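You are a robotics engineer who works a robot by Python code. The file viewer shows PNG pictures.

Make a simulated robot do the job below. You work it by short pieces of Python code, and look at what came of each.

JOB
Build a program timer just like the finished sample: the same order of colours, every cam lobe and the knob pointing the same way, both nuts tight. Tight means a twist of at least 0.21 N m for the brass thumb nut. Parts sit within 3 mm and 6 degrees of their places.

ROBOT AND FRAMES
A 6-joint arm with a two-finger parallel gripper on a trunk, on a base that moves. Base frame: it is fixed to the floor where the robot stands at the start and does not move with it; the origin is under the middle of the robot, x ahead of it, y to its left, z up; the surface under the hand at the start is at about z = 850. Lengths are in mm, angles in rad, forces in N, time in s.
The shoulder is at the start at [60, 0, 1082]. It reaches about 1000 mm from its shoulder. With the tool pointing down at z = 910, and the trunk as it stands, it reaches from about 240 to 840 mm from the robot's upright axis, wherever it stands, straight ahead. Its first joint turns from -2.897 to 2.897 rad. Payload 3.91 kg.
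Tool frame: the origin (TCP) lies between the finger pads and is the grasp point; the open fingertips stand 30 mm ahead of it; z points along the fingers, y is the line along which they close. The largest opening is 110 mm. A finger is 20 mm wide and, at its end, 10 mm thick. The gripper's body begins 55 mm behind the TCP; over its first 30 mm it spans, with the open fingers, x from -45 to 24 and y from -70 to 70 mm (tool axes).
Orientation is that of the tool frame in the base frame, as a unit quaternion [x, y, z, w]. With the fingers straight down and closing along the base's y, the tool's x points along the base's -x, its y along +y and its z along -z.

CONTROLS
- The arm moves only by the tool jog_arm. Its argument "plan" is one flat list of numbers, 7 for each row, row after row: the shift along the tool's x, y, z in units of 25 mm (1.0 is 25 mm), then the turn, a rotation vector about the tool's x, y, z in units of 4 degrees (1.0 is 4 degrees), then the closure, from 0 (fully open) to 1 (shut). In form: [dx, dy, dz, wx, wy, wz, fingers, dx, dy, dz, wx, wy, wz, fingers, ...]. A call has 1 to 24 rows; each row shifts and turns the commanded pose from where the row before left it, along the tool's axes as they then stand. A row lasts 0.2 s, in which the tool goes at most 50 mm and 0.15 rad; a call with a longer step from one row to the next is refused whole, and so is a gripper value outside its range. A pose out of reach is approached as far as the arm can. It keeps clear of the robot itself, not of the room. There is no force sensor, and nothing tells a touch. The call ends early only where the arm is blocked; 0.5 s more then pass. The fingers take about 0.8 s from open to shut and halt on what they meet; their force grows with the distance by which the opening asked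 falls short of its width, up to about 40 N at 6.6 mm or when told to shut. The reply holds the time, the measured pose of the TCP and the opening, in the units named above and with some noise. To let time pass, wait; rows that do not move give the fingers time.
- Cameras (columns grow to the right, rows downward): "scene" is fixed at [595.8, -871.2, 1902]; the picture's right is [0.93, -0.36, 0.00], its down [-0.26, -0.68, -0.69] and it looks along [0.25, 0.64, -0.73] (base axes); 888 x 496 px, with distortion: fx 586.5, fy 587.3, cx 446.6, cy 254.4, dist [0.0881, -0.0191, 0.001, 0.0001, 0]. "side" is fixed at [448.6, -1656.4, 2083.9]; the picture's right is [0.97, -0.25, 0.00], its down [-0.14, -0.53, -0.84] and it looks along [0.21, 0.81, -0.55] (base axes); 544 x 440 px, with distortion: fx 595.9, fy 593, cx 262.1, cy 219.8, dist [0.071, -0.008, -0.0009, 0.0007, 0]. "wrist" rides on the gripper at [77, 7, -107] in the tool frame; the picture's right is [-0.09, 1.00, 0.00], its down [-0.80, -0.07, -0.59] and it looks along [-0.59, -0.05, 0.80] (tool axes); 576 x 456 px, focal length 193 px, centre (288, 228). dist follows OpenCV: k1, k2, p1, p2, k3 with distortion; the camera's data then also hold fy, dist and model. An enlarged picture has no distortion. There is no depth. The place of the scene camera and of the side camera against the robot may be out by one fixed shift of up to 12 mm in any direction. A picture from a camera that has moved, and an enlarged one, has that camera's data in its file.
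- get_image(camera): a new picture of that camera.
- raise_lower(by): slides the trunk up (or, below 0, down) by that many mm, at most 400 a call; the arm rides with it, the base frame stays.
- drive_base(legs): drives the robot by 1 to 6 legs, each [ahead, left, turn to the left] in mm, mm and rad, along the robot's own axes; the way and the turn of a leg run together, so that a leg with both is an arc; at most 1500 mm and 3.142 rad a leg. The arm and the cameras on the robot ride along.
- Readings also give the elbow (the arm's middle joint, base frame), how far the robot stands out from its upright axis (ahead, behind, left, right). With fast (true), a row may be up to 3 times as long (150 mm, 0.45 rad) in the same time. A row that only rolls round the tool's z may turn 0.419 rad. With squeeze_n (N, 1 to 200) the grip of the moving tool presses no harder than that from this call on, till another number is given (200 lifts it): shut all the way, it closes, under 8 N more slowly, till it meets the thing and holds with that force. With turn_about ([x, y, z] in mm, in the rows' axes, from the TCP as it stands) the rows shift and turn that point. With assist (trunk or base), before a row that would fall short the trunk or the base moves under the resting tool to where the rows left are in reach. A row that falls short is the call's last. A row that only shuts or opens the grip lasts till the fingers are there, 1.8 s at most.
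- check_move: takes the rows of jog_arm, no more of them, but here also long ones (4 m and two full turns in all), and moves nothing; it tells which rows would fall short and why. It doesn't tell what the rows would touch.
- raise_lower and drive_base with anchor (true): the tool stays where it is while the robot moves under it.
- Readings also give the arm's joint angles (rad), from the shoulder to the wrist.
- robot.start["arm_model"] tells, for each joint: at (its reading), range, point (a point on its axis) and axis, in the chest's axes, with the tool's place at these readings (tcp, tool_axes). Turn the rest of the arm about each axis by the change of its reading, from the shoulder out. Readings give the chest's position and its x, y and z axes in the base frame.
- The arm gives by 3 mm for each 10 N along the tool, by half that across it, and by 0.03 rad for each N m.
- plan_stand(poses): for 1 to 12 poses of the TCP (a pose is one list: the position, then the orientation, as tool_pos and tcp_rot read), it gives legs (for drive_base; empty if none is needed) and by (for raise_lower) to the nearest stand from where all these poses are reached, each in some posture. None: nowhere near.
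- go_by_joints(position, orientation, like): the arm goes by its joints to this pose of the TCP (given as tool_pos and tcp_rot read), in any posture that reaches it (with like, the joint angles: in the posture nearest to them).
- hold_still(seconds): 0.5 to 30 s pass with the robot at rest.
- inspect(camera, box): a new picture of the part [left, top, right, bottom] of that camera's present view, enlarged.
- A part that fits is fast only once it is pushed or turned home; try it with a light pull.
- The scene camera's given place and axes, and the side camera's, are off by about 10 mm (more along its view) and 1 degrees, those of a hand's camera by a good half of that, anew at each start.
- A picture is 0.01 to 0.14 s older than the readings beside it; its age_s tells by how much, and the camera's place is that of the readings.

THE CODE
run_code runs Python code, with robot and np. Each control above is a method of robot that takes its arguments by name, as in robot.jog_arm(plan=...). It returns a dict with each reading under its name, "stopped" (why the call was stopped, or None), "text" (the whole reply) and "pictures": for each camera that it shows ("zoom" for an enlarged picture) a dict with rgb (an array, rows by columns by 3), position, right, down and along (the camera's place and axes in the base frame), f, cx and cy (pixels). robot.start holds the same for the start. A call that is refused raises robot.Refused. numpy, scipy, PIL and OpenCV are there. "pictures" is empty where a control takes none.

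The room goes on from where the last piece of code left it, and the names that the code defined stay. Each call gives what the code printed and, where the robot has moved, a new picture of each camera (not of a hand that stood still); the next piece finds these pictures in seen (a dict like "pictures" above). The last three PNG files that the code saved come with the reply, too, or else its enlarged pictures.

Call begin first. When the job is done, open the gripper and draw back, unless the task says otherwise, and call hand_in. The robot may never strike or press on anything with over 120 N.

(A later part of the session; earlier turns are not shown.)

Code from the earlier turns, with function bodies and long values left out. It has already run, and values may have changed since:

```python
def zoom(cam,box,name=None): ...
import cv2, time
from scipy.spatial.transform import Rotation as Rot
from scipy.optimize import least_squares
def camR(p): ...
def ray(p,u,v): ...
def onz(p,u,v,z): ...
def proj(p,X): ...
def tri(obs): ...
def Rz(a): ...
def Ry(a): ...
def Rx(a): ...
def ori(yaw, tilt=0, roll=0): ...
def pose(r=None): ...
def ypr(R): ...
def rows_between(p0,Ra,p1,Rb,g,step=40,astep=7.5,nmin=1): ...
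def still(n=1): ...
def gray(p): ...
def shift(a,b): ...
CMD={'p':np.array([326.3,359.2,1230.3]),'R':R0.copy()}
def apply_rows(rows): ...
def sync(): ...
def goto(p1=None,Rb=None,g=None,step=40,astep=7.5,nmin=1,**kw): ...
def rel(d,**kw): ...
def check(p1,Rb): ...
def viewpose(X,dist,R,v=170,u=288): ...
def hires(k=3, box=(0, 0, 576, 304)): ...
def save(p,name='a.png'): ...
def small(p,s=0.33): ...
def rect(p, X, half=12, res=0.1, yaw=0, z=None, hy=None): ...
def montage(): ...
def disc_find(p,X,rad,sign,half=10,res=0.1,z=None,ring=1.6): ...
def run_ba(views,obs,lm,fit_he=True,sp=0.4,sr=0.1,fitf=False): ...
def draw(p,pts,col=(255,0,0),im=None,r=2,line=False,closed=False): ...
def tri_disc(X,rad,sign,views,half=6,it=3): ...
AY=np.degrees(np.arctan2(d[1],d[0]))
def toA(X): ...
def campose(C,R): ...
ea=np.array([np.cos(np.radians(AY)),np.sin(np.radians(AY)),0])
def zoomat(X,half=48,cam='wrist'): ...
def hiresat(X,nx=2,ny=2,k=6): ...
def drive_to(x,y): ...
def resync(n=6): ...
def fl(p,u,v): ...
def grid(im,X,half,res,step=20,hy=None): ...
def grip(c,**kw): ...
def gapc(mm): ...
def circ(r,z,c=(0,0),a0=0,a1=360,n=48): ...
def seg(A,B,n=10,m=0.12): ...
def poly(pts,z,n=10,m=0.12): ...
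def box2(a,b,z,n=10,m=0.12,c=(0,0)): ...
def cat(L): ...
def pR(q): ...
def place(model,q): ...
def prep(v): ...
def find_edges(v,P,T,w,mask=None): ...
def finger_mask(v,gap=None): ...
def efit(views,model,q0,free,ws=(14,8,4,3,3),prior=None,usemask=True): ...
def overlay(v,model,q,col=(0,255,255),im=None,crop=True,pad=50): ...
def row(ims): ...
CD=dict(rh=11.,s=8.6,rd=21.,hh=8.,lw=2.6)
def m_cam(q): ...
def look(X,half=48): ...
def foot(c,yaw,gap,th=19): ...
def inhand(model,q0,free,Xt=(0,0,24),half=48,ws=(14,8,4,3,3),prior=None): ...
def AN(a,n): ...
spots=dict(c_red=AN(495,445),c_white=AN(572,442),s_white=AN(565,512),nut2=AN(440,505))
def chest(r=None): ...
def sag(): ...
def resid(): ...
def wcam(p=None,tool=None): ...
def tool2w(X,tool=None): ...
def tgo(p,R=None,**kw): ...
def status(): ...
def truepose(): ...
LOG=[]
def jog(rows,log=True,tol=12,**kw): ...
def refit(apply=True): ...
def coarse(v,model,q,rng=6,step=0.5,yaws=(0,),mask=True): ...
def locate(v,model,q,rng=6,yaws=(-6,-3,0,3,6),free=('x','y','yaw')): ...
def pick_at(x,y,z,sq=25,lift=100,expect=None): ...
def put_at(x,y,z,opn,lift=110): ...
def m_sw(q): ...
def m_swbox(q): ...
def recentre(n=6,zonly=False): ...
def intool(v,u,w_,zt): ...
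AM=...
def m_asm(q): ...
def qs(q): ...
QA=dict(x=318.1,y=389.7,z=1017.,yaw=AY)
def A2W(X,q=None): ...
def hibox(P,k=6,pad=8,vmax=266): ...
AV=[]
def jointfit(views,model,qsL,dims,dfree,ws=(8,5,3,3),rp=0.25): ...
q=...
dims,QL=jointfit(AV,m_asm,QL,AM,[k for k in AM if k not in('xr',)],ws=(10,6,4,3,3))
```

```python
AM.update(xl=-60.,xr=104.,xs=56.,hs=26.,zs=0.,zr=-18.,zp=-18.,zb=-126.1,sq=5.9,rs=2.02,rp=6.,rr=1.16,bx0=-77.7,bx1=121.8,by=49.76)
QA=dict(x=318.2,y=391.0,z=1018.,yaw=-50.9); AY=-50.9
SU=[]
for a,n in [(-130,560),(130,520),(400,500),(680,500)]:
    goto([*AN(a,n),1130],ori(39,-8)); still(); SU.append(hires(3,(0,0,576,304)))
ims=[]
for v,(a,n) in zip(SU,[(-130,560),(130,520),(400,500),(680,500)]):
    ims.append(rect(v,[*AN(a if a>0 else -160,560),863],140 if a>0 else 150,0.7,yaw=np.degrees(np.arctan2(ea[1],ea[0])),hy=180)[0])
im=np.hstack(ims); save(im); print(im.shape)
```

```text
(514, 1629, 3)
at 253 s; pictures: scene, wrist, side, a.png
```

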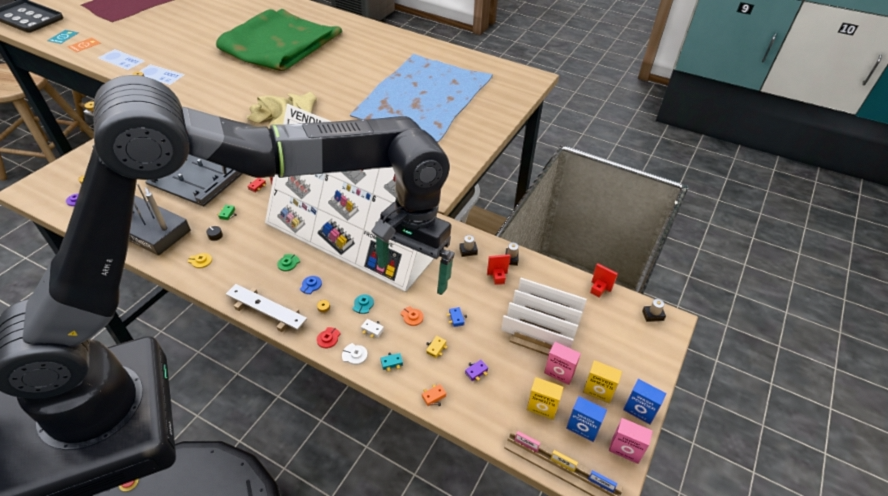

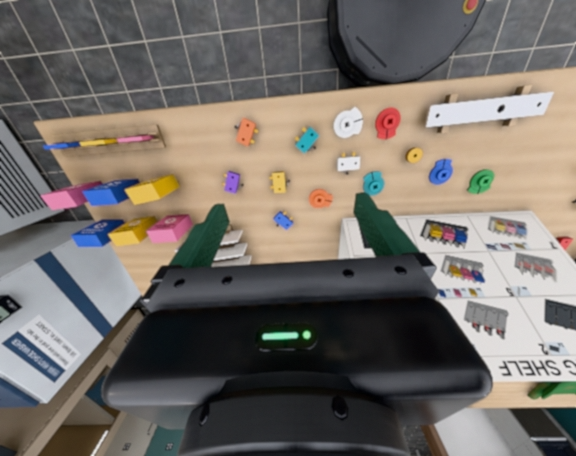

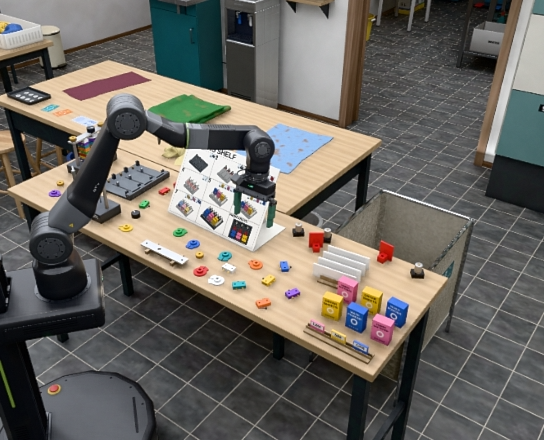

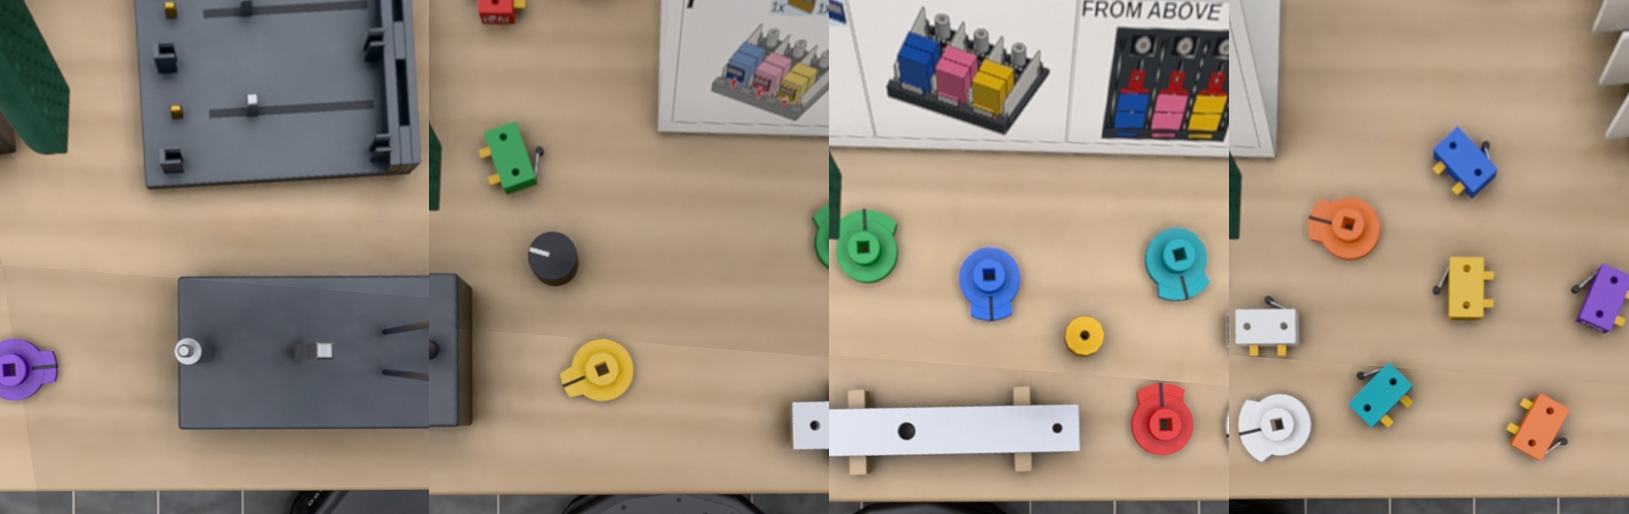

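```python
A0=np.degrees(np.arctan2(ea[1],ea[0]))
def sv(u,v,d):
    a=-310+.7*u if u<429 else -10+.7*(u-429) if u<829 else 260+.7*(u-829) if u<1229 else 540+.7*(u-1229)
    x,y=AN(a,740-.7*v); return dict(x=x,y=y,z=863.,yaw=d+A0)
def wrap(a): return (a+180)%360-180
CAMS=dict(blue=sv(989,274,272),yellow=sv(602,369,202),red=sv(1165,425,94),green=sv(863,247,90),orange=sv(1348,223,170),teal=sv(1179,254,282),purple=sv(10,369,3),white=sv(1277,425,192))
SWS=dict(blue=sv(1465,159,223),yellow=sv(1466,287,0),red=sv(497,-8,3),green=sv(509,154,197),orange=sv(1541,427,150),teal=sv(1380,395,-44),purple=sv(1607,296,-23),white=sv(1266,326,270))
KNOB=sv(553,257,165); NUT2=sv(1084,335,0)
TGT=dict(blue=270,yellow=180,red=0,green=270,orange=180,teal=0,purple=270,white=180); ORDER=list(TGT)
CD.update(rl=30.,ht=13.,l0=12.,l1=30.2)
def m_cam(q):
    d={**CD,**q}; va=q.get('va',0)   # va: direction toward the camera, in the part's frame
    L=[circ(d['rh'],0,n=40)]
    a=np.arange(58,303,4.); vis=np.abs(wrap(a-va))<70; hid=np.abs(wrap(a-va))>95
    P,T=circ(d['rd'],-d['hh'],a0=58,a1=302,n=len(a)); L.append((P[hid|(np.abs(wrap(a-va))<50)],T[hid|(np.abs(wrap(a-va))<50)])); L.append((P[vis]-[0,0,d['ht']-d['hh']],T[vis]))
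    for s in (1,-1):
        L.append(seg([14,s*d['lw']/2,-d['hh']],[28,s*d['lw']/2,-d['hh']],12))
        L.append(circ(d['rl'],-d['hh'] if abs(wrap(va))>80 else -d['ht'],a0=s*12-6,a1=s*12+6,n=5))
    return cat(L)
def setva(v,q):
    d=v['position']-[q['x'],q['y'],q['z']]; return {**q,'va':wrap(np.degrees(np.arctan2(d[1],d[0]))-q['yaw'])}
q0=CAMS['blue']; CV=[];CQ=[]
goto([q0['x'],q0['y'],1000],ori(41),g=gapc(60))
for z,yaw in [(930,-10),(930,100),(905,41)]:
    goto([q0['x'],q0['y'],z],ori(yaw)); still(); c=look([q0['x'],q0['y'],860]); q=locate(c,m_cam,setva(c,q0),free=('x','y','z','yaw')); CV.append(c); CQ.append({k:q[k] for k in ('x','y','z','yaw','va')}); print(qs(q))
dims,CQ=jointfit(CV,m_cam,CQ,CD,['rh','hh','ht','lw','rl'],ws=(5,4,3,3)); print(qs(dims)); [print(qs(q)) for q in CQ]
save(row([overlay(c,m_cam,{**q,**dims},(255,255,0),pad=25) for c,q in zip(CV,CQ)]))
```

```text
x=664.13 y=56.10 z=863.57 yaw=221.94 va=-54.97 med=0.18 inl=139.00 n=142.00
x=662.52 y=57.61 z=863.19 yaw=221.74 va=55.03 med=0.25 inl=138.00 n=141.00
x=664.36 y=57.84 z=863.03 yaw=221.98 va=-3.97 med=0.29 inl=120.00 n=123.00
median res 0.14079370348528017
rh=10.99 s=8.80 rd=22.00 hh=7.89 lw=2.76 rl=29.95 ht=12.65 l0=12.00 l1=30.20
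rx=-0.09 ry=0.13 x=663.99 y=56.10 z=863.72 yaw=221.98 va=-54.97
rx=0.04 ry=0.12 x=662.51 y=57.45 z=863.36 yaw=221.68 va=55.03
rx=-0.02 ry=0.18 x=664.23 y=57.73 z=863.11 yaw=222.00 va=-3.97
at 264 s; pictures: scene, wrist, side, a.png
```

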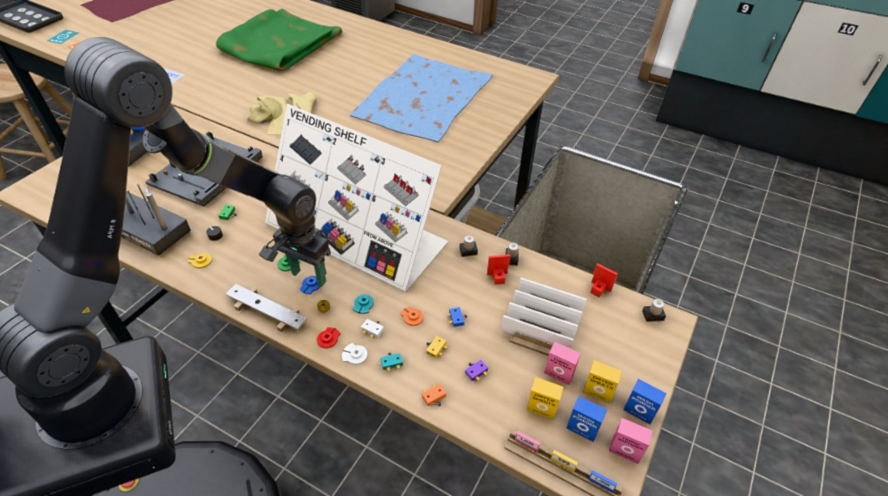

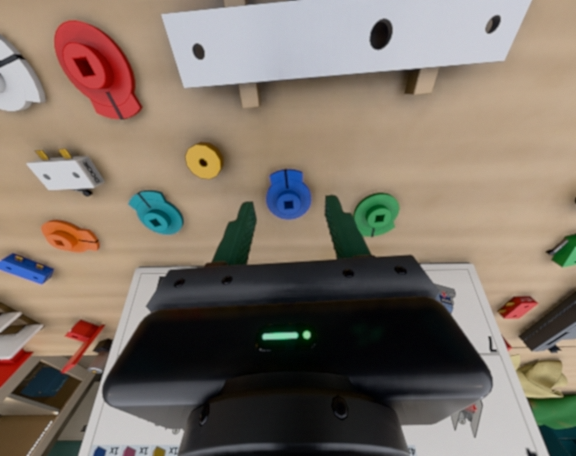

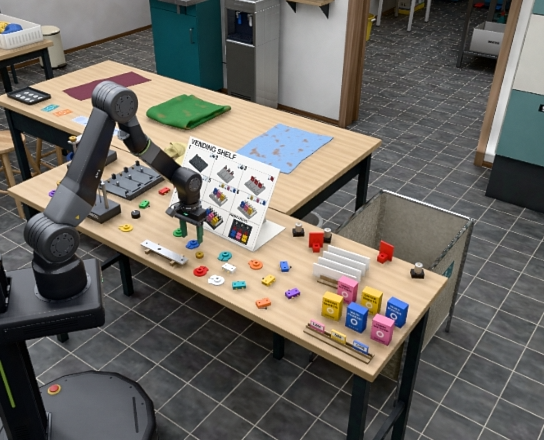

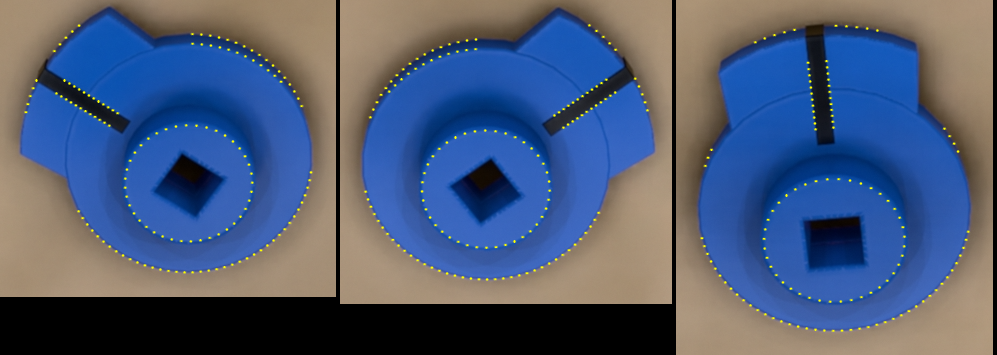

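```python
CD.update(hh=7.9,ht=12.7,rl=29.95)
def q2tool(v,q):
    tp,tR=v['tool']; return dict(p=tR.T@(np.array([q['x'],q['y'],q['z']])-tp),R=tR.T@pR(q))
def tool2q(h,tool=None):
    tp,tR=tool or truepose(); p=tp+tR@h['p']; y,ry,rx=Rot.from_matrix(tR@h['R']).as_euler('ZYX',degrees=True); return dict(x=p[0],y=p[1],z=p[2],yaw=y,ry=ry,rx=rx)
def cur_yaw(): return ypr(CMD['R'])[0]
def goy(p,yaw,**kw):
    # go with an explicit yaw in (-100,260), never through the wrist's end stop
    y0=cur_yaw(); y0=y0+360 if y0<-125 else y0; p0=CMD['p'].copy(); p=np.array(p,float)
    if abs(yaw-y0)>150: goto((p0+p)/2,ori((y0+yaw)/2),**kw)
    return goto(p,ori(yaw),**kw)
def travel(xy,yaw,z=1075,g=None):
    if CMD['p'][2]<z-1: goto([*CMD['p'][:2],z])
    goy([*xy[:2],z],yaw,g=g)
def pick_cam(name,place_yaw=39.1,zt=887.3,zhover=1075):
    q0=CAMS[name]; gy=lambda q: (place_yaw+q['yaw']-(TGT[name]+AY)+100)%360-100
    travel([q0['x'],q0['y']],gy(q0),zhover,g=gapc(50)); goto([q0['x'],q0['y'],925]); still()
    c=look([q0['x'],q0['y'],860]); q=locate(c,m_cam,setva(c,q0),free=('x','y','z','yaw')); print('hover',qs(q))
    if q['inl']<0.7*q['n'] or abs(q['z']-863)>2.5: save(overlay(c,m_cam,q,crop=False)); raise RuntimeError('cam not found')
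    dz=q['z']-863
    goy([q['x'],q['y'],900],gy(q),step=15); still()
    c=look([q['x'],q['y'],860]); q=locate(c,m_cam,setva(c,q),rng=3,yaws=(0,),free=('x','y','z','yaw')); print('near',qs(q))
    goto([q['x'],q['y'],zt+q['z']-863],step=5,g=gapc(44)); still()
    c=look([q['x'],q['y'],860]); q=locate(c,m_cam,setva(c,q),rng=3,yaws=(0,),free=('x','y','z','yaw')); h=q2tool(c,q); print('at',qs(q),h['p'])
    assert abs(h['p'][0])<3 and abs(h['p'][1])<4 and 22<h['p'][2]<26.5
    if abs(h['p'][1]+0.0)>1.2: rel(CMD['R']@[0,h['p'][1],0])
    g=grip(1,squeeze_n=25); assert 19<g<23.5,g
    rel([0,0,12],step=6); rel([0,0,50]); still(); h['p'][1]=0
    return measure_hand(m_cam,h,cam=True)
def measure_hand(model,h,cam=False,name='b.png',zs=0.3):
    v=look(tool2w(h['p']+[0,0,4])[0]); q=tool2q(h); z0=q['z']
    if cam: q=setva(v,q)
    q=coarse(v,model,q,rng=2,step=0.25,yaws=(-3,0,3))
    qf=efit(v,model,q,['x','y','z','yaw','ry'],ws=(5,4,3,3))
    q=efit(v,model,q,['x','y','z','yaw','ry','rx'],ws=(5,4,3,3),prior={'z':(z0,zs*.3),'ry':(q['ry'],0.3),'rx':(q['rx'],0.3)}); h2=q2tool(v,q)
    print('hand',h2['p'],'free',q2tool(v,qf)['p'],round(qf['ry'],2),qs({k:q[k] for k in ('yaw','ry','rx','med','inl','n')}),'gap',v['gap']); h2['im']=overlay(v,model,q,(255,255,0),pad=30); return h2
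def occl(v,h,P):
    m=finger_mask(v).astype(np.uint8)
    if h is not None:
        tp,tR=v['tool']; W=(P@h['R'].T+h['p'])@tR.T+tp; cv2.fillConvexPoly(m,cv2.convexHull(proj(v,W).astype(np.int32)),1)
    return cv2.dilate(m,np.ones((9,9),np.uint8))>0
CAMHULL=np.vstack([circ(r,z,a0=a0,a1=a1,n=24)[0] for z in (-7.9,-13) for r,a0,a1 in ((22.5,0,360),(30.5,-55,55))])
_fm=finger_mask
def finger_mask(v,gap=None): return v['mask'] if 'mask' in v else _fm(v,gap)
def see_asm(h,hull,parts='shaft studs posts rods base',extra=None):
    global QA
    qq={**QA,'parts':parts}; v=hibox(place(m_asm,qq)[0]); m=occl(v,h,hull)
    if extra is not None:
        m=m.astype(np.uint8)
        for E in extra: cv2.fillConvexPoly(m,cv2.convexHull(proj(v,A2W(E)).astype(np.int32)),1)
        m=m>0
    v['mask']=m
    q=coarse(v,m_asm,qq,rng=3,step=0.25,yaws=(-0.5,0,0.5)); q.update(rx=0,ry=0)
    q=efit(v,m_asm,q,['x','y','z','yaw','rx','ry'],ws=(8,5,3,3),prior={'rx':(0,.25),'ry':(0,.25)}); return v,q
H=pick_cam('blue')
travel([QA['x'],QA['y']],39.1,1075); goto([QA['x'],QA['y'],1018+13+H['p'][2]+5],step=10); still()
v,q=see_asm(H,CAMHULL); print(qs(q)); hq=tool2q(H); print(qs(hq))
save(row([H['im'],overlay(v,m_asm,q,(255,0,0),pad=15)]))
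```

```text
hover x=664.96 y=56.83 z=861.01 yaw=221.90 va=-4.01 med=0.17 inl=121.00 n=123.00
near x=664.93 y=57.44 z=861.21 yaw=222.04 va=-4.01 med=0.21 inl=121.00 n=123.00
at x=664.43 y=56.71 z=862.80 yaw=222.01 va=-4.14 med=0.26 inl=104.00 n=123.00 [ 0.86 -0.21 22.72]
hand [ 1.08  0.27 23.09] free [ 1.04  0.27 23.16] 0.21 yaw=-137.57 ry=0.15 rx=0.01 med=0.17 inl=74.00 n=123.00 gap 21.5
x=319.64 y=390.80 z=1017.24 yaw=-50.84 rx=0.07 ry=-0.11 med=0.31 inl=181.00 n=240.00
x=317.19 y=390.53 z=1036.00 yaw=-140.37 ry=0.15 rx=0.01
at 283 s; pictures: scene, wrist, side, a.png
```

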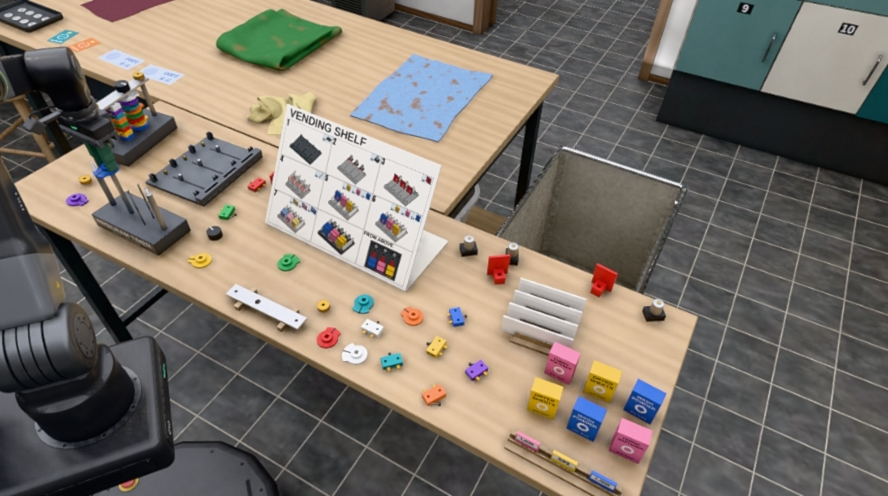

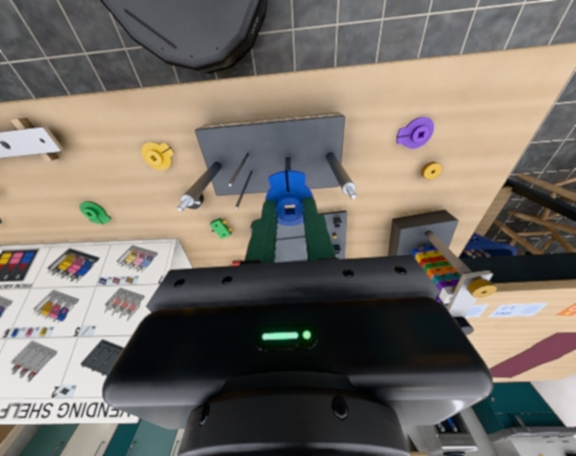

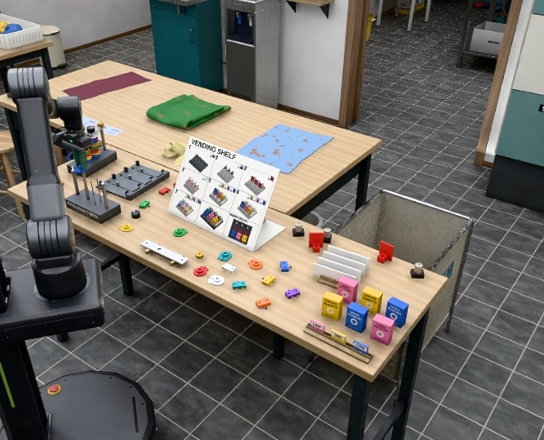

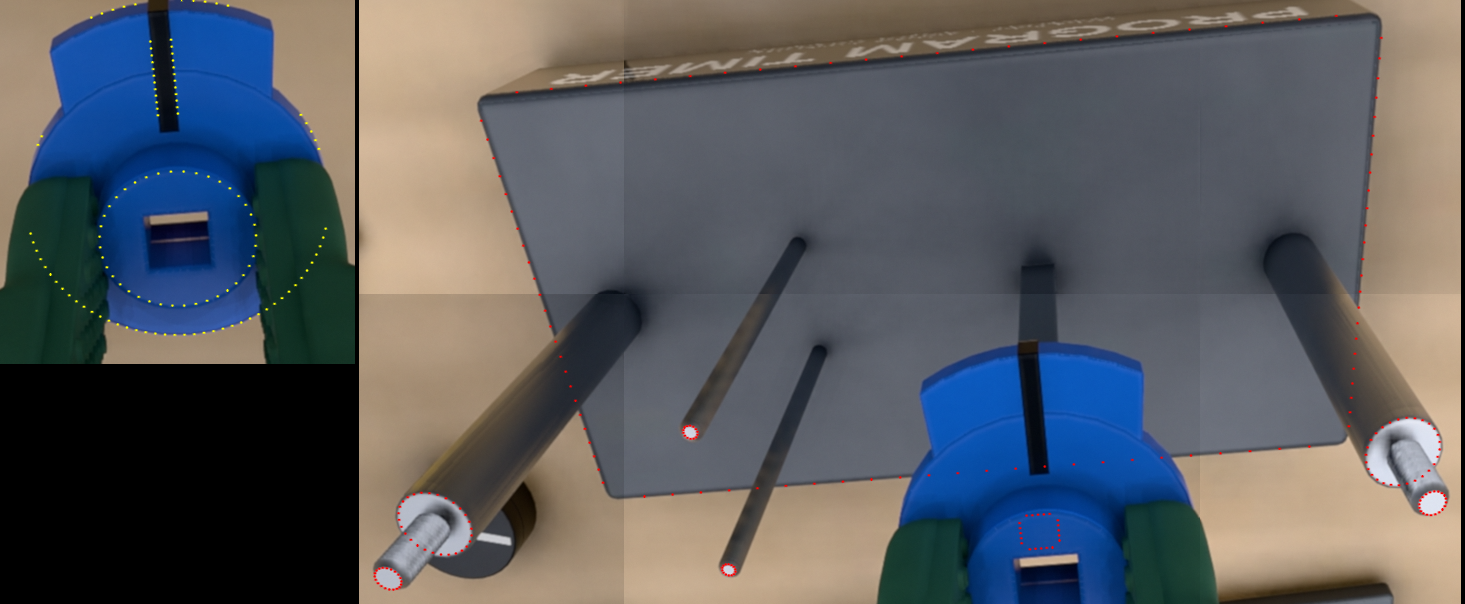

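```python
def align(h,hull,target,tyaw,height,tol=0.25,nmax=6,parts='shaft studs posts rods base',extra=None):
    # bring the held part's origin to `height` above `target` (assembly frame), with heading tyaw in that frame
    global QA
    for it in range(nmax):
        still(); v,q=see_asm(h,hull,parts,extra); hq=tool2q(h)
        if q['inl']<60: save(overlay(v,m_asm,q,(255,0,0),pad=15)); raise RuntimeError('assembly fit poor')
        T=A2W(np.array(target,float)+[0,0,height],q); e=T-[hq['x'],hq['y'],hq['z']]; ey=wrap(q['yaw']+tyaw-hq['yaw']) if tyaw is not None else 0
        print('align',it,'err',e,'yaw',round(ey,2),'| asm',np.array([q[k] for k in('x','y','z','yaw','rx','ry')]),q['inl'],round(q['med'],2))
        QA={k:q[k] for k in ('x','y','z','yaw')}
        if np.hypot(*e[:2])<tol and abs(ey)<0.6 and abs(e[2])<1.2: return v,q,e
        if abs(ey)<0.4: ey=0
        if abs(e[2])<0.8: e[2]=0
        R=Rz(ey)@CMD['R']; goto(CMD['p']+e*(1 if it==0 else 0.8)+(CMD['R']-R)@h['p'],R,nmin=2)
    return v,q,e
v,q,e=align(H,CAMHULL,(0,0,0),TGT['blue'],13+2.5)
def sink(total,step=1.5,chunk=3,lim=2.5,show=True):
    # lower slowly; stop if the hand lags the command
    b=np.median([still(1)[0][2]-CMD['p'][2]]); done=0; out=[]
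    while done<total-1e-6:
        d=min(chunk,total-done); rel([0,0,-d],step=step,log=False); done+=d; r=resid()[0]; out.append(r[2]-b)
        if r[2]-b>lim+1: print('BLOCKED after',done,np.array(out)); return False
    if show: print('sink lag',np.array(out))
    return True
ok=sink(9); still()
v,q=see_asm(H,CAMHULL); hq=tool2q(H); print(qs(q)); print(qs(hq)); H2=measure_hand(m_cam,H,cam=True,zs=3)
save(row([H2['im'],zoom('scene',[70,120,150,210])['rgb'][:,200:700]]))
```

```text
align 0 err [ 2.54  0.27 -3.38] yaw -0.48 | asm [ 319.76  390.79 1017.12  -50.85    0.06   -0.12] 187 0.31
align 1 err [-0.66  0.37  0.81] yaw 0.02 | asm [ 319.1   391.18 1017.94  -50.83    0.09   -0.05] 186 0.32
align 2 err [-0.28 -0.66  0.44] yaw 0.02 | asm [ 318.95  390.44 1018.21  -50.84    0.09   -0.06] 186 0.29
align 3 err [-0.29 -0.67  0.43] yaw 0.02 | asm [ 318.72  389.9  1018.2   -50.84    0.09   -0.06] 188 0.31
align 4 err [-0.14  0.49  0.06] yaw 0.02 | asm [ 318.63  390.53 1017.84  -50.83    0.09   -0.05] 186 0.34
align 5 err [-0.15  0.5   0.07] yaw 0.02 | asm [ 318.51  390.93 1017.84  -50.83    0.09   -0.05] 188 0.32
sink lag [-0.7  0.6  1.4]
x=317.99 y=390.19 z=1017.99 yaw=-50.83 rx=0.09 ry=-0.06 med=0.35 inl=190.00 n=240.00
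x=318.51 y=390.82 z=1024.27 yaw=-140.85 ry=0.15 rx=0.01
hand [ 1.03  0.19 23.07] free [ 1.02  0.19 23.07] 0.26 yaw=-140.84 ry=0.25 rx=-0.01 med=0.22 inl=75.00 n=123.00 gap 21.5
at 292 s; pictures: scene, wrist, side, a.png
```

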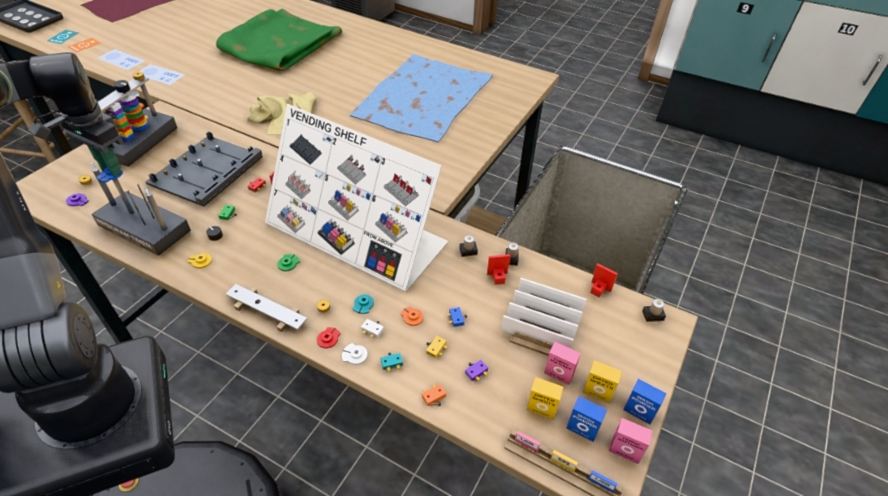

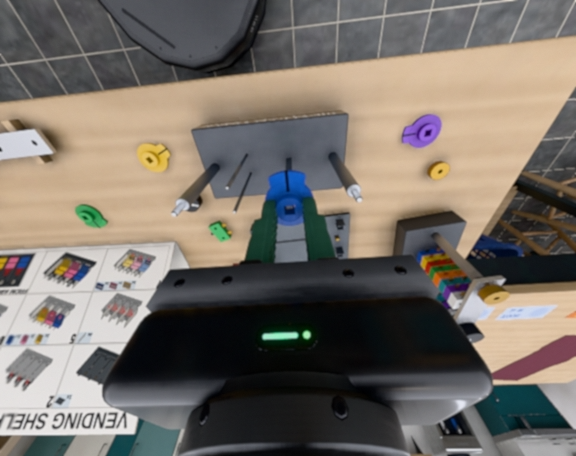

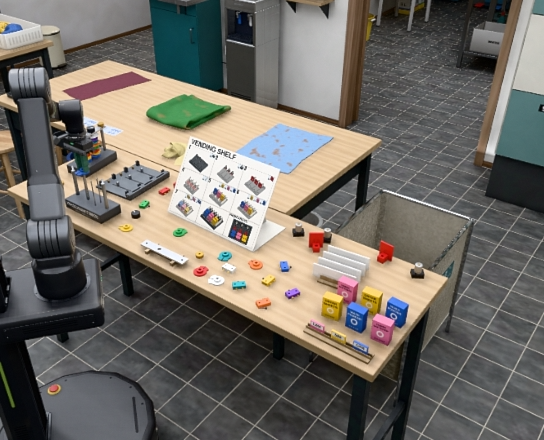

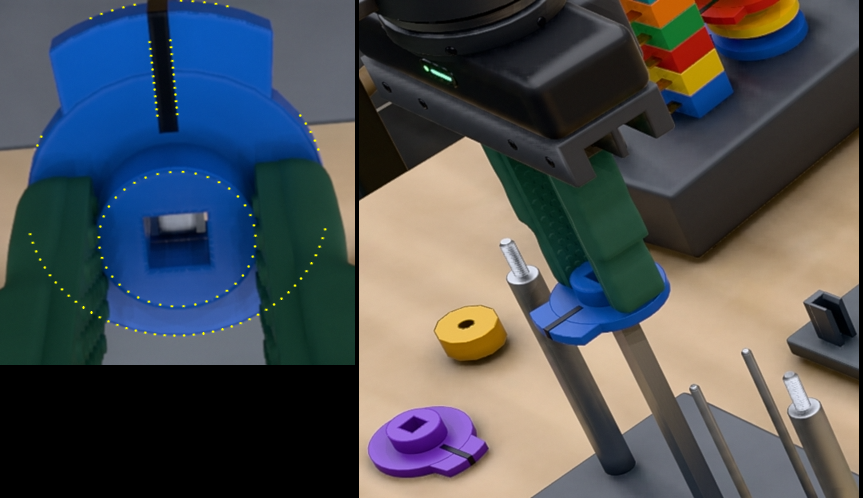

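```python
rel([-0.4,-0.5,0])
zt=QA['z']-55+3.5
ok=sink(CMD['p'][2]-zt,step=4,chunk=10); status()
a=zoom('scene',[70,130,170,250])
if ok:
    grip(gapc(32)); still(); goto([*CMD['p'][:2],1075],step=25); still()
    v,q=see_asm(None,None); print(qs(q))
    c=look(A2W([0,0,-113])); qc=locate(c,m_cam,setva(c,dict(x=q['x'],y=q['y'],z=q['z']-113,yaw=q['yaw']+270)),rng=2,yaws=(0,),free=('x','y','z','yaw')); print(qs(qc))
    save(row([a['rgb'][:,200:700],overlay(c,m_cam,qc,(255,255,0),crop=False)]))
```

```text
sink lag [0.3  1.4  0.1  0.3  1.   0.8  1.1  2.5  2.52]
t 302.3 true [319.13 390.78 966.34] [38.62 -0.    0.  ] sag [0. 0. 0.] res [-0.43  0.62  0.56] gap 21.5 q7 0.857
x=318.25 y=391.56 z=1017.21 yaw=-50.85 rx=0.08 ry=0.08 med=0.28 inl=216.00 n=240.00
x=318.84 y=392.46 z=904.28 yaw=219.27 va=-3.79 med=0.24 inl=89.00 n=123.00
at 307 s; pictures: scene, wrist, side, a.png
```

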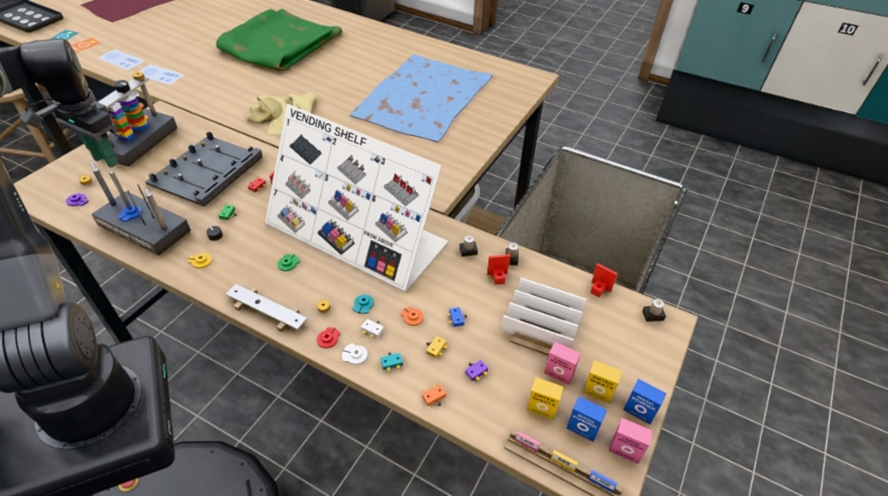

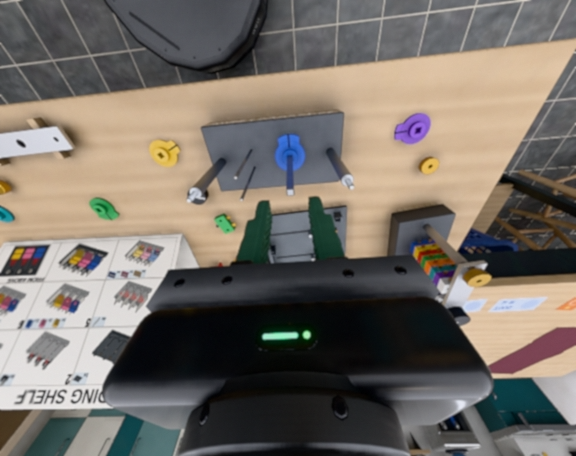

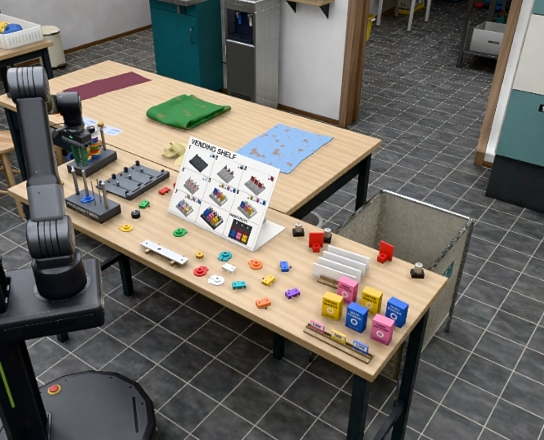

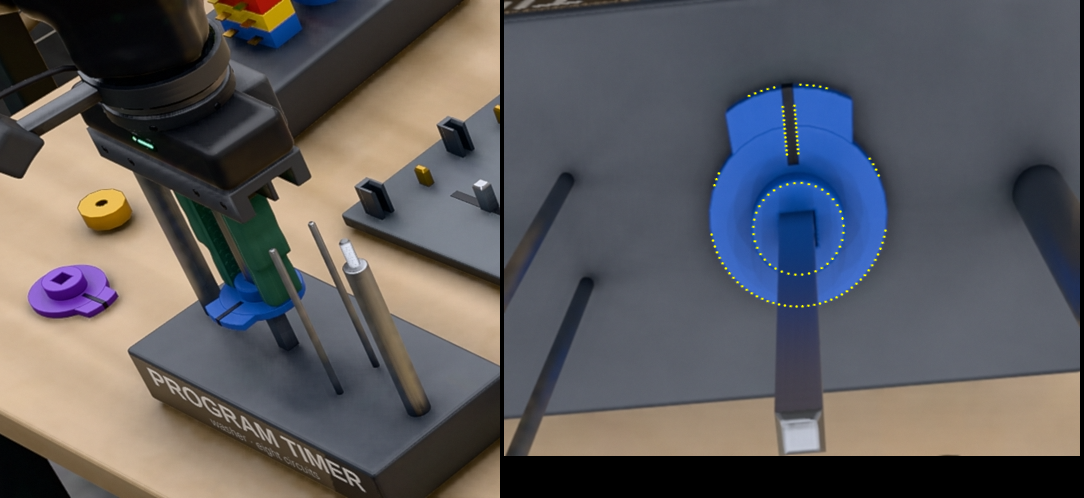

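```python
def fit_cam(name,place_yaw=39.1):
    global H
    H=pick_cam(name,place_yaw); return seat_cam(name,place_yaw)
def seat_cam(name,place_yaw=39.1):
    global H
    i=ORDER.index(name); R=ori(place_yaw); o=R@H['p']
    travel([QA['x']-o[0],QA['y']-o[1]],place_yaw,1075); goto([*CMD['p'][:2],QA['z']+13+H['p'][2]+3.5],step=10)
    v,q,e=align(H,CAMHULL,(0,0,0),TGT[name],13+2.5,tol=0.45,nmax=5)
    assert np.hypot(*e[:2])<0.9
    ok=sink(9); still(); v,q=see_asm(H,CAMHULL); H2=measure_hand(m_cam,H,cam=True,zs=3); hq=tool2q(H2)
    d=np.array([q['x']-hq['x'],q['y']-hq['y'],hq['z']-q['z']]); print('after entry: offset',d,'slip',H2['p']-H['p'])
    if not ok or d[2]>9 or np.linalg.norm(H2['p']-H['p'])>1.2 or abs(hq['ry'])>2.5:
        save(row([H2['im'],overlay(v,m_asm,q,(255,0,0),pad=15)])); raise RuntimeError('not entered')
    rel([d[0]*.7,d[1]*.7,0])
    zt=max(q['z']-55+3.5,q['z']-126+13*(i+1)+H['p'][2]+0.8)
    ok=sink(CMD['p'][2]-zt,step=4,chunk=10,lim=3); status()
    if not ok: save(zoom('scene',[70,130,170,250])); raise RuntimeError('stuck')
    grip(gapc(32)); still(); goto([*CMD['p'][:2],1075],step=25); still()
    v,q=see_asm(None,None)
    c=look(A2W([0,0,-113+13*i])); qc=locate(c,m_cam,setva(c,dict(x=q['x'],y=q['y'],z=q['z']-113+13*i,yaw=q['yaw']+TGT[name])),rng=2,yaws=(0,),free=('x','y','z','yaw'))
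    print(name,'seat error z',round(qc['z']-(q['z']-113+13*i),2),'yaw',round(wrap(qc['yaw']-q['yaw']-TGT[name]),2),'asm',qs(q))
    save(row([H2['im'],overlay(c,m_cam,qc,(0,255,255),crop=False)]))
fit_cam('yellow')
```

```text
hover x=445.14 y=215.99 z=861.52 yaw=151.27 va=85.99 med=0.22 inl=140.00 n=150.00
near x=443.84 y=216.21 z=862.87 yaw=150.95 va=85.99 med=0.23 inl=134.00 n=150.00
at x=443.48 y=217.44 z=863.16 yaw=150.76 va=86.31 med=0.32 inl=117.00 n=150.00 [-0.9   0.9  24.02]
hand [-1.02  0.22 24.15] free [-1.02  0.17 23.95] -0.52 yaw=151.36 ry=-0.20 rx=-0.57 med=0.41 inl=87.00 n=150.00 gap 21.4
align 0 err [-0.56 -0.61 -1.77] yaw -0.16 | asm [ 317.92  390.35 1017.08  -50.96   -0.03    0.15] 187 0.28
align 1 err [ 0.47 -0.85  0.04] yaw -0.15 | asm [ 318.39  389.5  1017.11  -50.96   -0.04    0.15] 184 0.31
align 2 err [ 0.23 -0.65  0.63] yaw -0.15 | asm [ 318.53  389.01 1017.71  -50.96   -0.04    0.14] 185 0.3
align 3 err [0.38 0.56 0.28] yaw -0.15 | asm [ 318.86  389.7  1017.36  -50.96   -0.03    0.15] 183 0.34
align 4 err [-0.21 -0.12 -0.01] yaw -0.16 | asm [ 318.58  389.47 1017.06  -50.96   -0.04    0.15] 189 0.31
sink lag [ 0.8 -1.1  0.1]
hand [-1.04  0.28 24.23] free [-1.03  0.3  24.22] 0.3 yaw=128.82 ry=0.16 rx=-0.58 med=0.37 inl=90.00 n=150.00 gap 21.4
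after entry: offset [ 0.18 -0.47  6.51] slip [-0.01  0.06  0.08]
sink lag [2.   1.2  1.6  1.1  2.4  1.   2.6  1.2  1.73]
t 339.0 true [318.29 388.42 965.49] [39.1 -0.   0. ] sag [0. 0. 0.] res [0.61 1.48 0.91] gap 21.4 q7 0.85
yellow seat error z 2.25 yaw -0.33 asm x=319.06 y=391.09 z=1017.20 yaw=-50.97 rx=-0.00 ry=0.09 med=0.29 inl=216.00 n=240.00
at 342 s; pictures: scene, wrist, side, a.png
```

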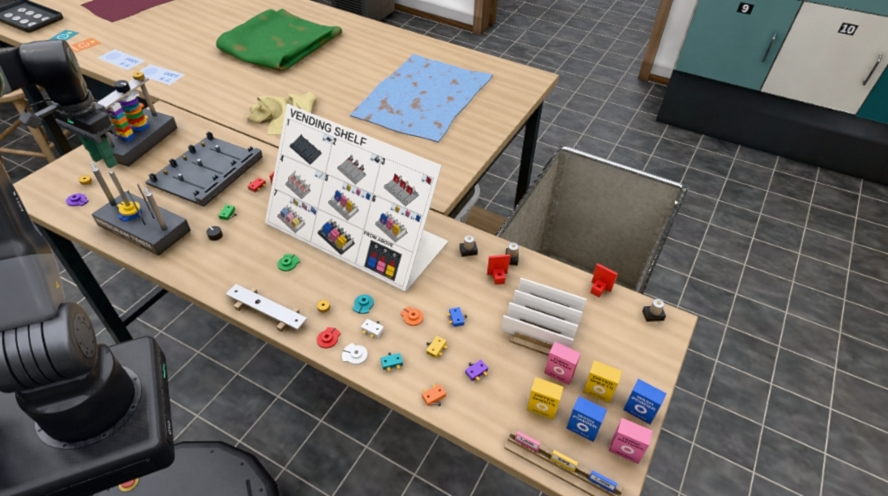

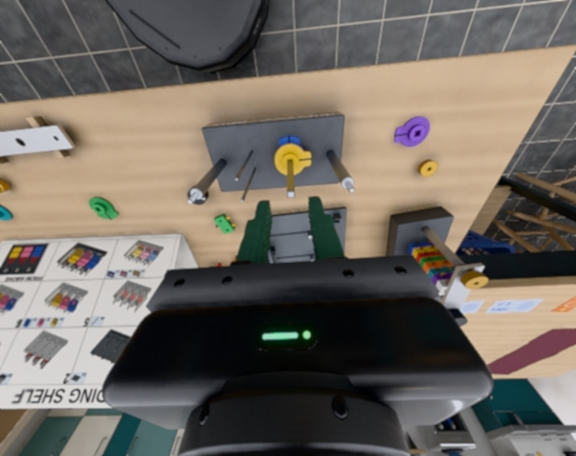

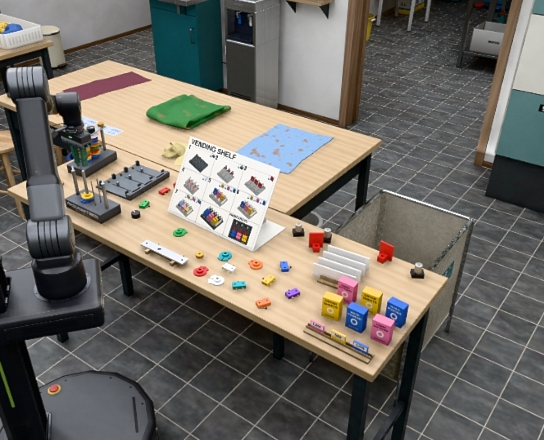

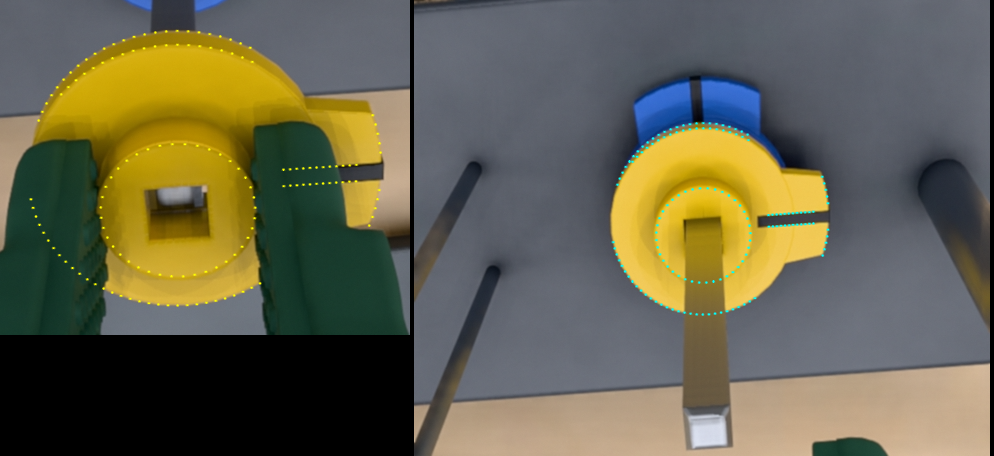

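```python
def side_view(yaw=39.1,dist=150,z=1075,tilt=20,zc=-70):
    R=ori(yaw,tilt); C=np.array([QA['x'],QA['y'],0])+Rz(yaw)@np.array([-dist,0,0]); p=C+[0,0,z]
    goto([*CMD['p'][:2],max(CMD['p'][2],1075)]); goto(p,R); still(); v,q=see_asm(None,None); return v,q
def stack_heights(v,q,n):
    out=[]; im=v['rgb'].copy(); v['mask']=np.zeros(im.shape[:2],bool)
    for i,nm in enumerate(ORDER[:n]):
        X=A2W([0,0,-113+13*i],q); qq=setva(v,dict(x=X[0],y=X[1],z=X[2],yaw=q['yaw']+TGT[nm])); im=overlay(v,m_cam,qq,(255,255,255),im=im,crop=False)
    return im
v,q=side_view(dist=130,z=1040,tilt=15); print(qs(q)); im=stack_heights(v,q,2); u,w_=proj(v,A2W([0,0,-110],q)).astype(int)
save(row([cv2.resize(im[w_-130:w_+130,u-170:u+170][::-1,::-1],None,fx=2,fy=2,interpolation=cv2.INTER_CUBIC),zoom('scene',[100,190,160,235])['rgb'][:,200:700]]))
```

```text
x=319.50 y=391.32 z=1015.72 yaw=-50.63 rx=-0.32 ry=-0.03 med=0.30 inl=70.00 n=240.00
at 344 s; pictures: scene, wrist, side, a.png
```

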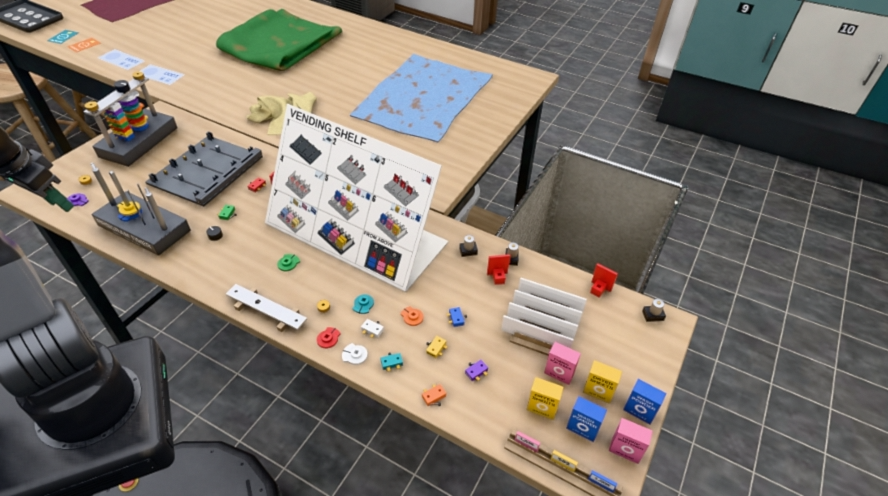

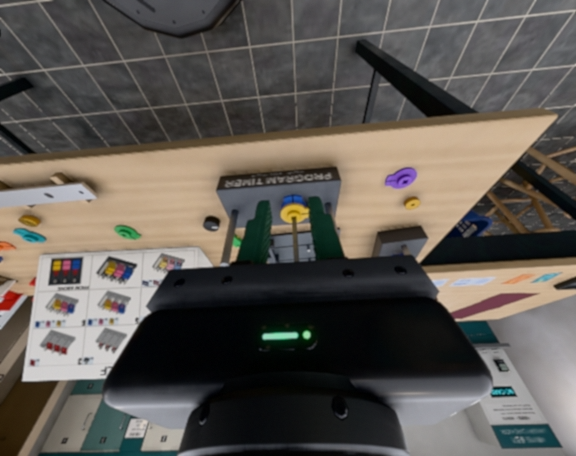

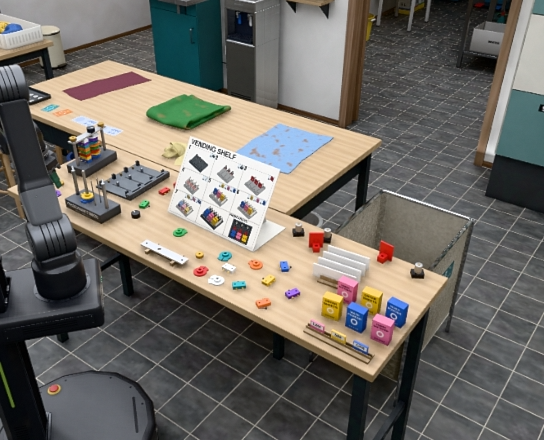

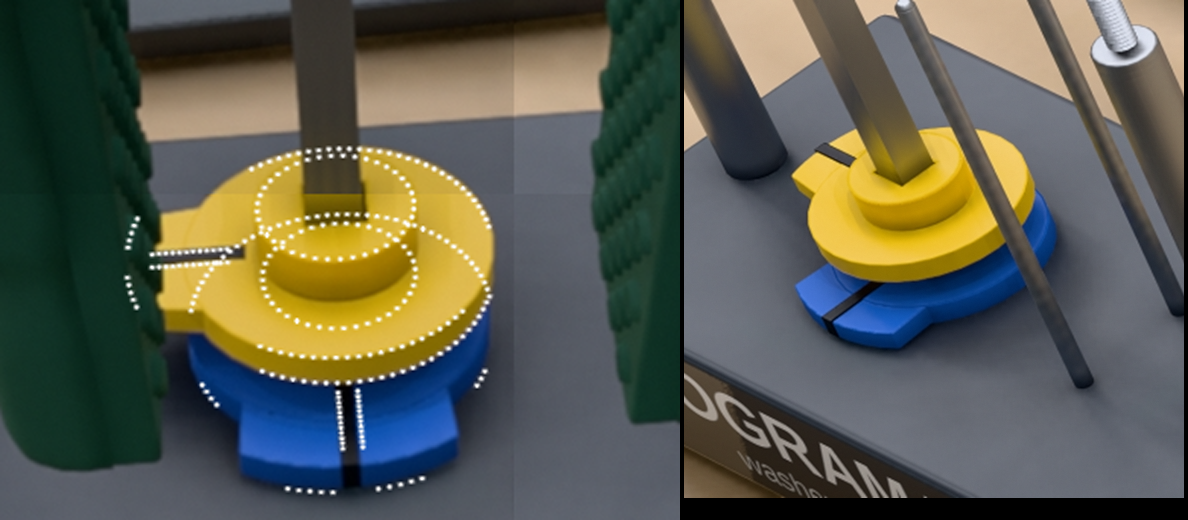

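```python
goto([*CMD['p'][:2],1075],ori(39.1))
_locate=locate
def locate(v,model,q,rng=6,yaws=(-6,-3,0,3,6),free=('x','y','yaw')):
    if rng==2 and model is m_cam: return efit(v,model,q,['z','yaw'],ws=(5,4,3,3))   # a cam on the shaft: height from parallax
    return _locate(v,model,q,rng,yaws,free)
fit_cam('red')
```

```text
hover x=654.04 y=-105.69 z=860.24 yaw=42.21 va=-94.01 med=0.26 inl=130.00 n=152.00
Traceback (most recent call last):
  File "code53", line 7, in <module>
    fit_cam('red')
    ~~~~~~~^^^^^^^
  File "code51", line 4, in fit_cam
    H=pick_cam(name,place_yaw); return seat_cam(name,place_yaw)
  File "code48", line 20, in pick_cam
    if q['inl']<0.7*q['n'] or abs(q['z']-863)>2.5: save(overlay(c,m_cam,q,crop=False)); raise RuntimeError('cam not found')
                                                                                        ^^^^^^^^^^^^^^^^^^^^^^^^^^^^^^^^^^^
RuntimeError: cam not found
at 352 s; pictures: scene, wrist, side, a.png
```

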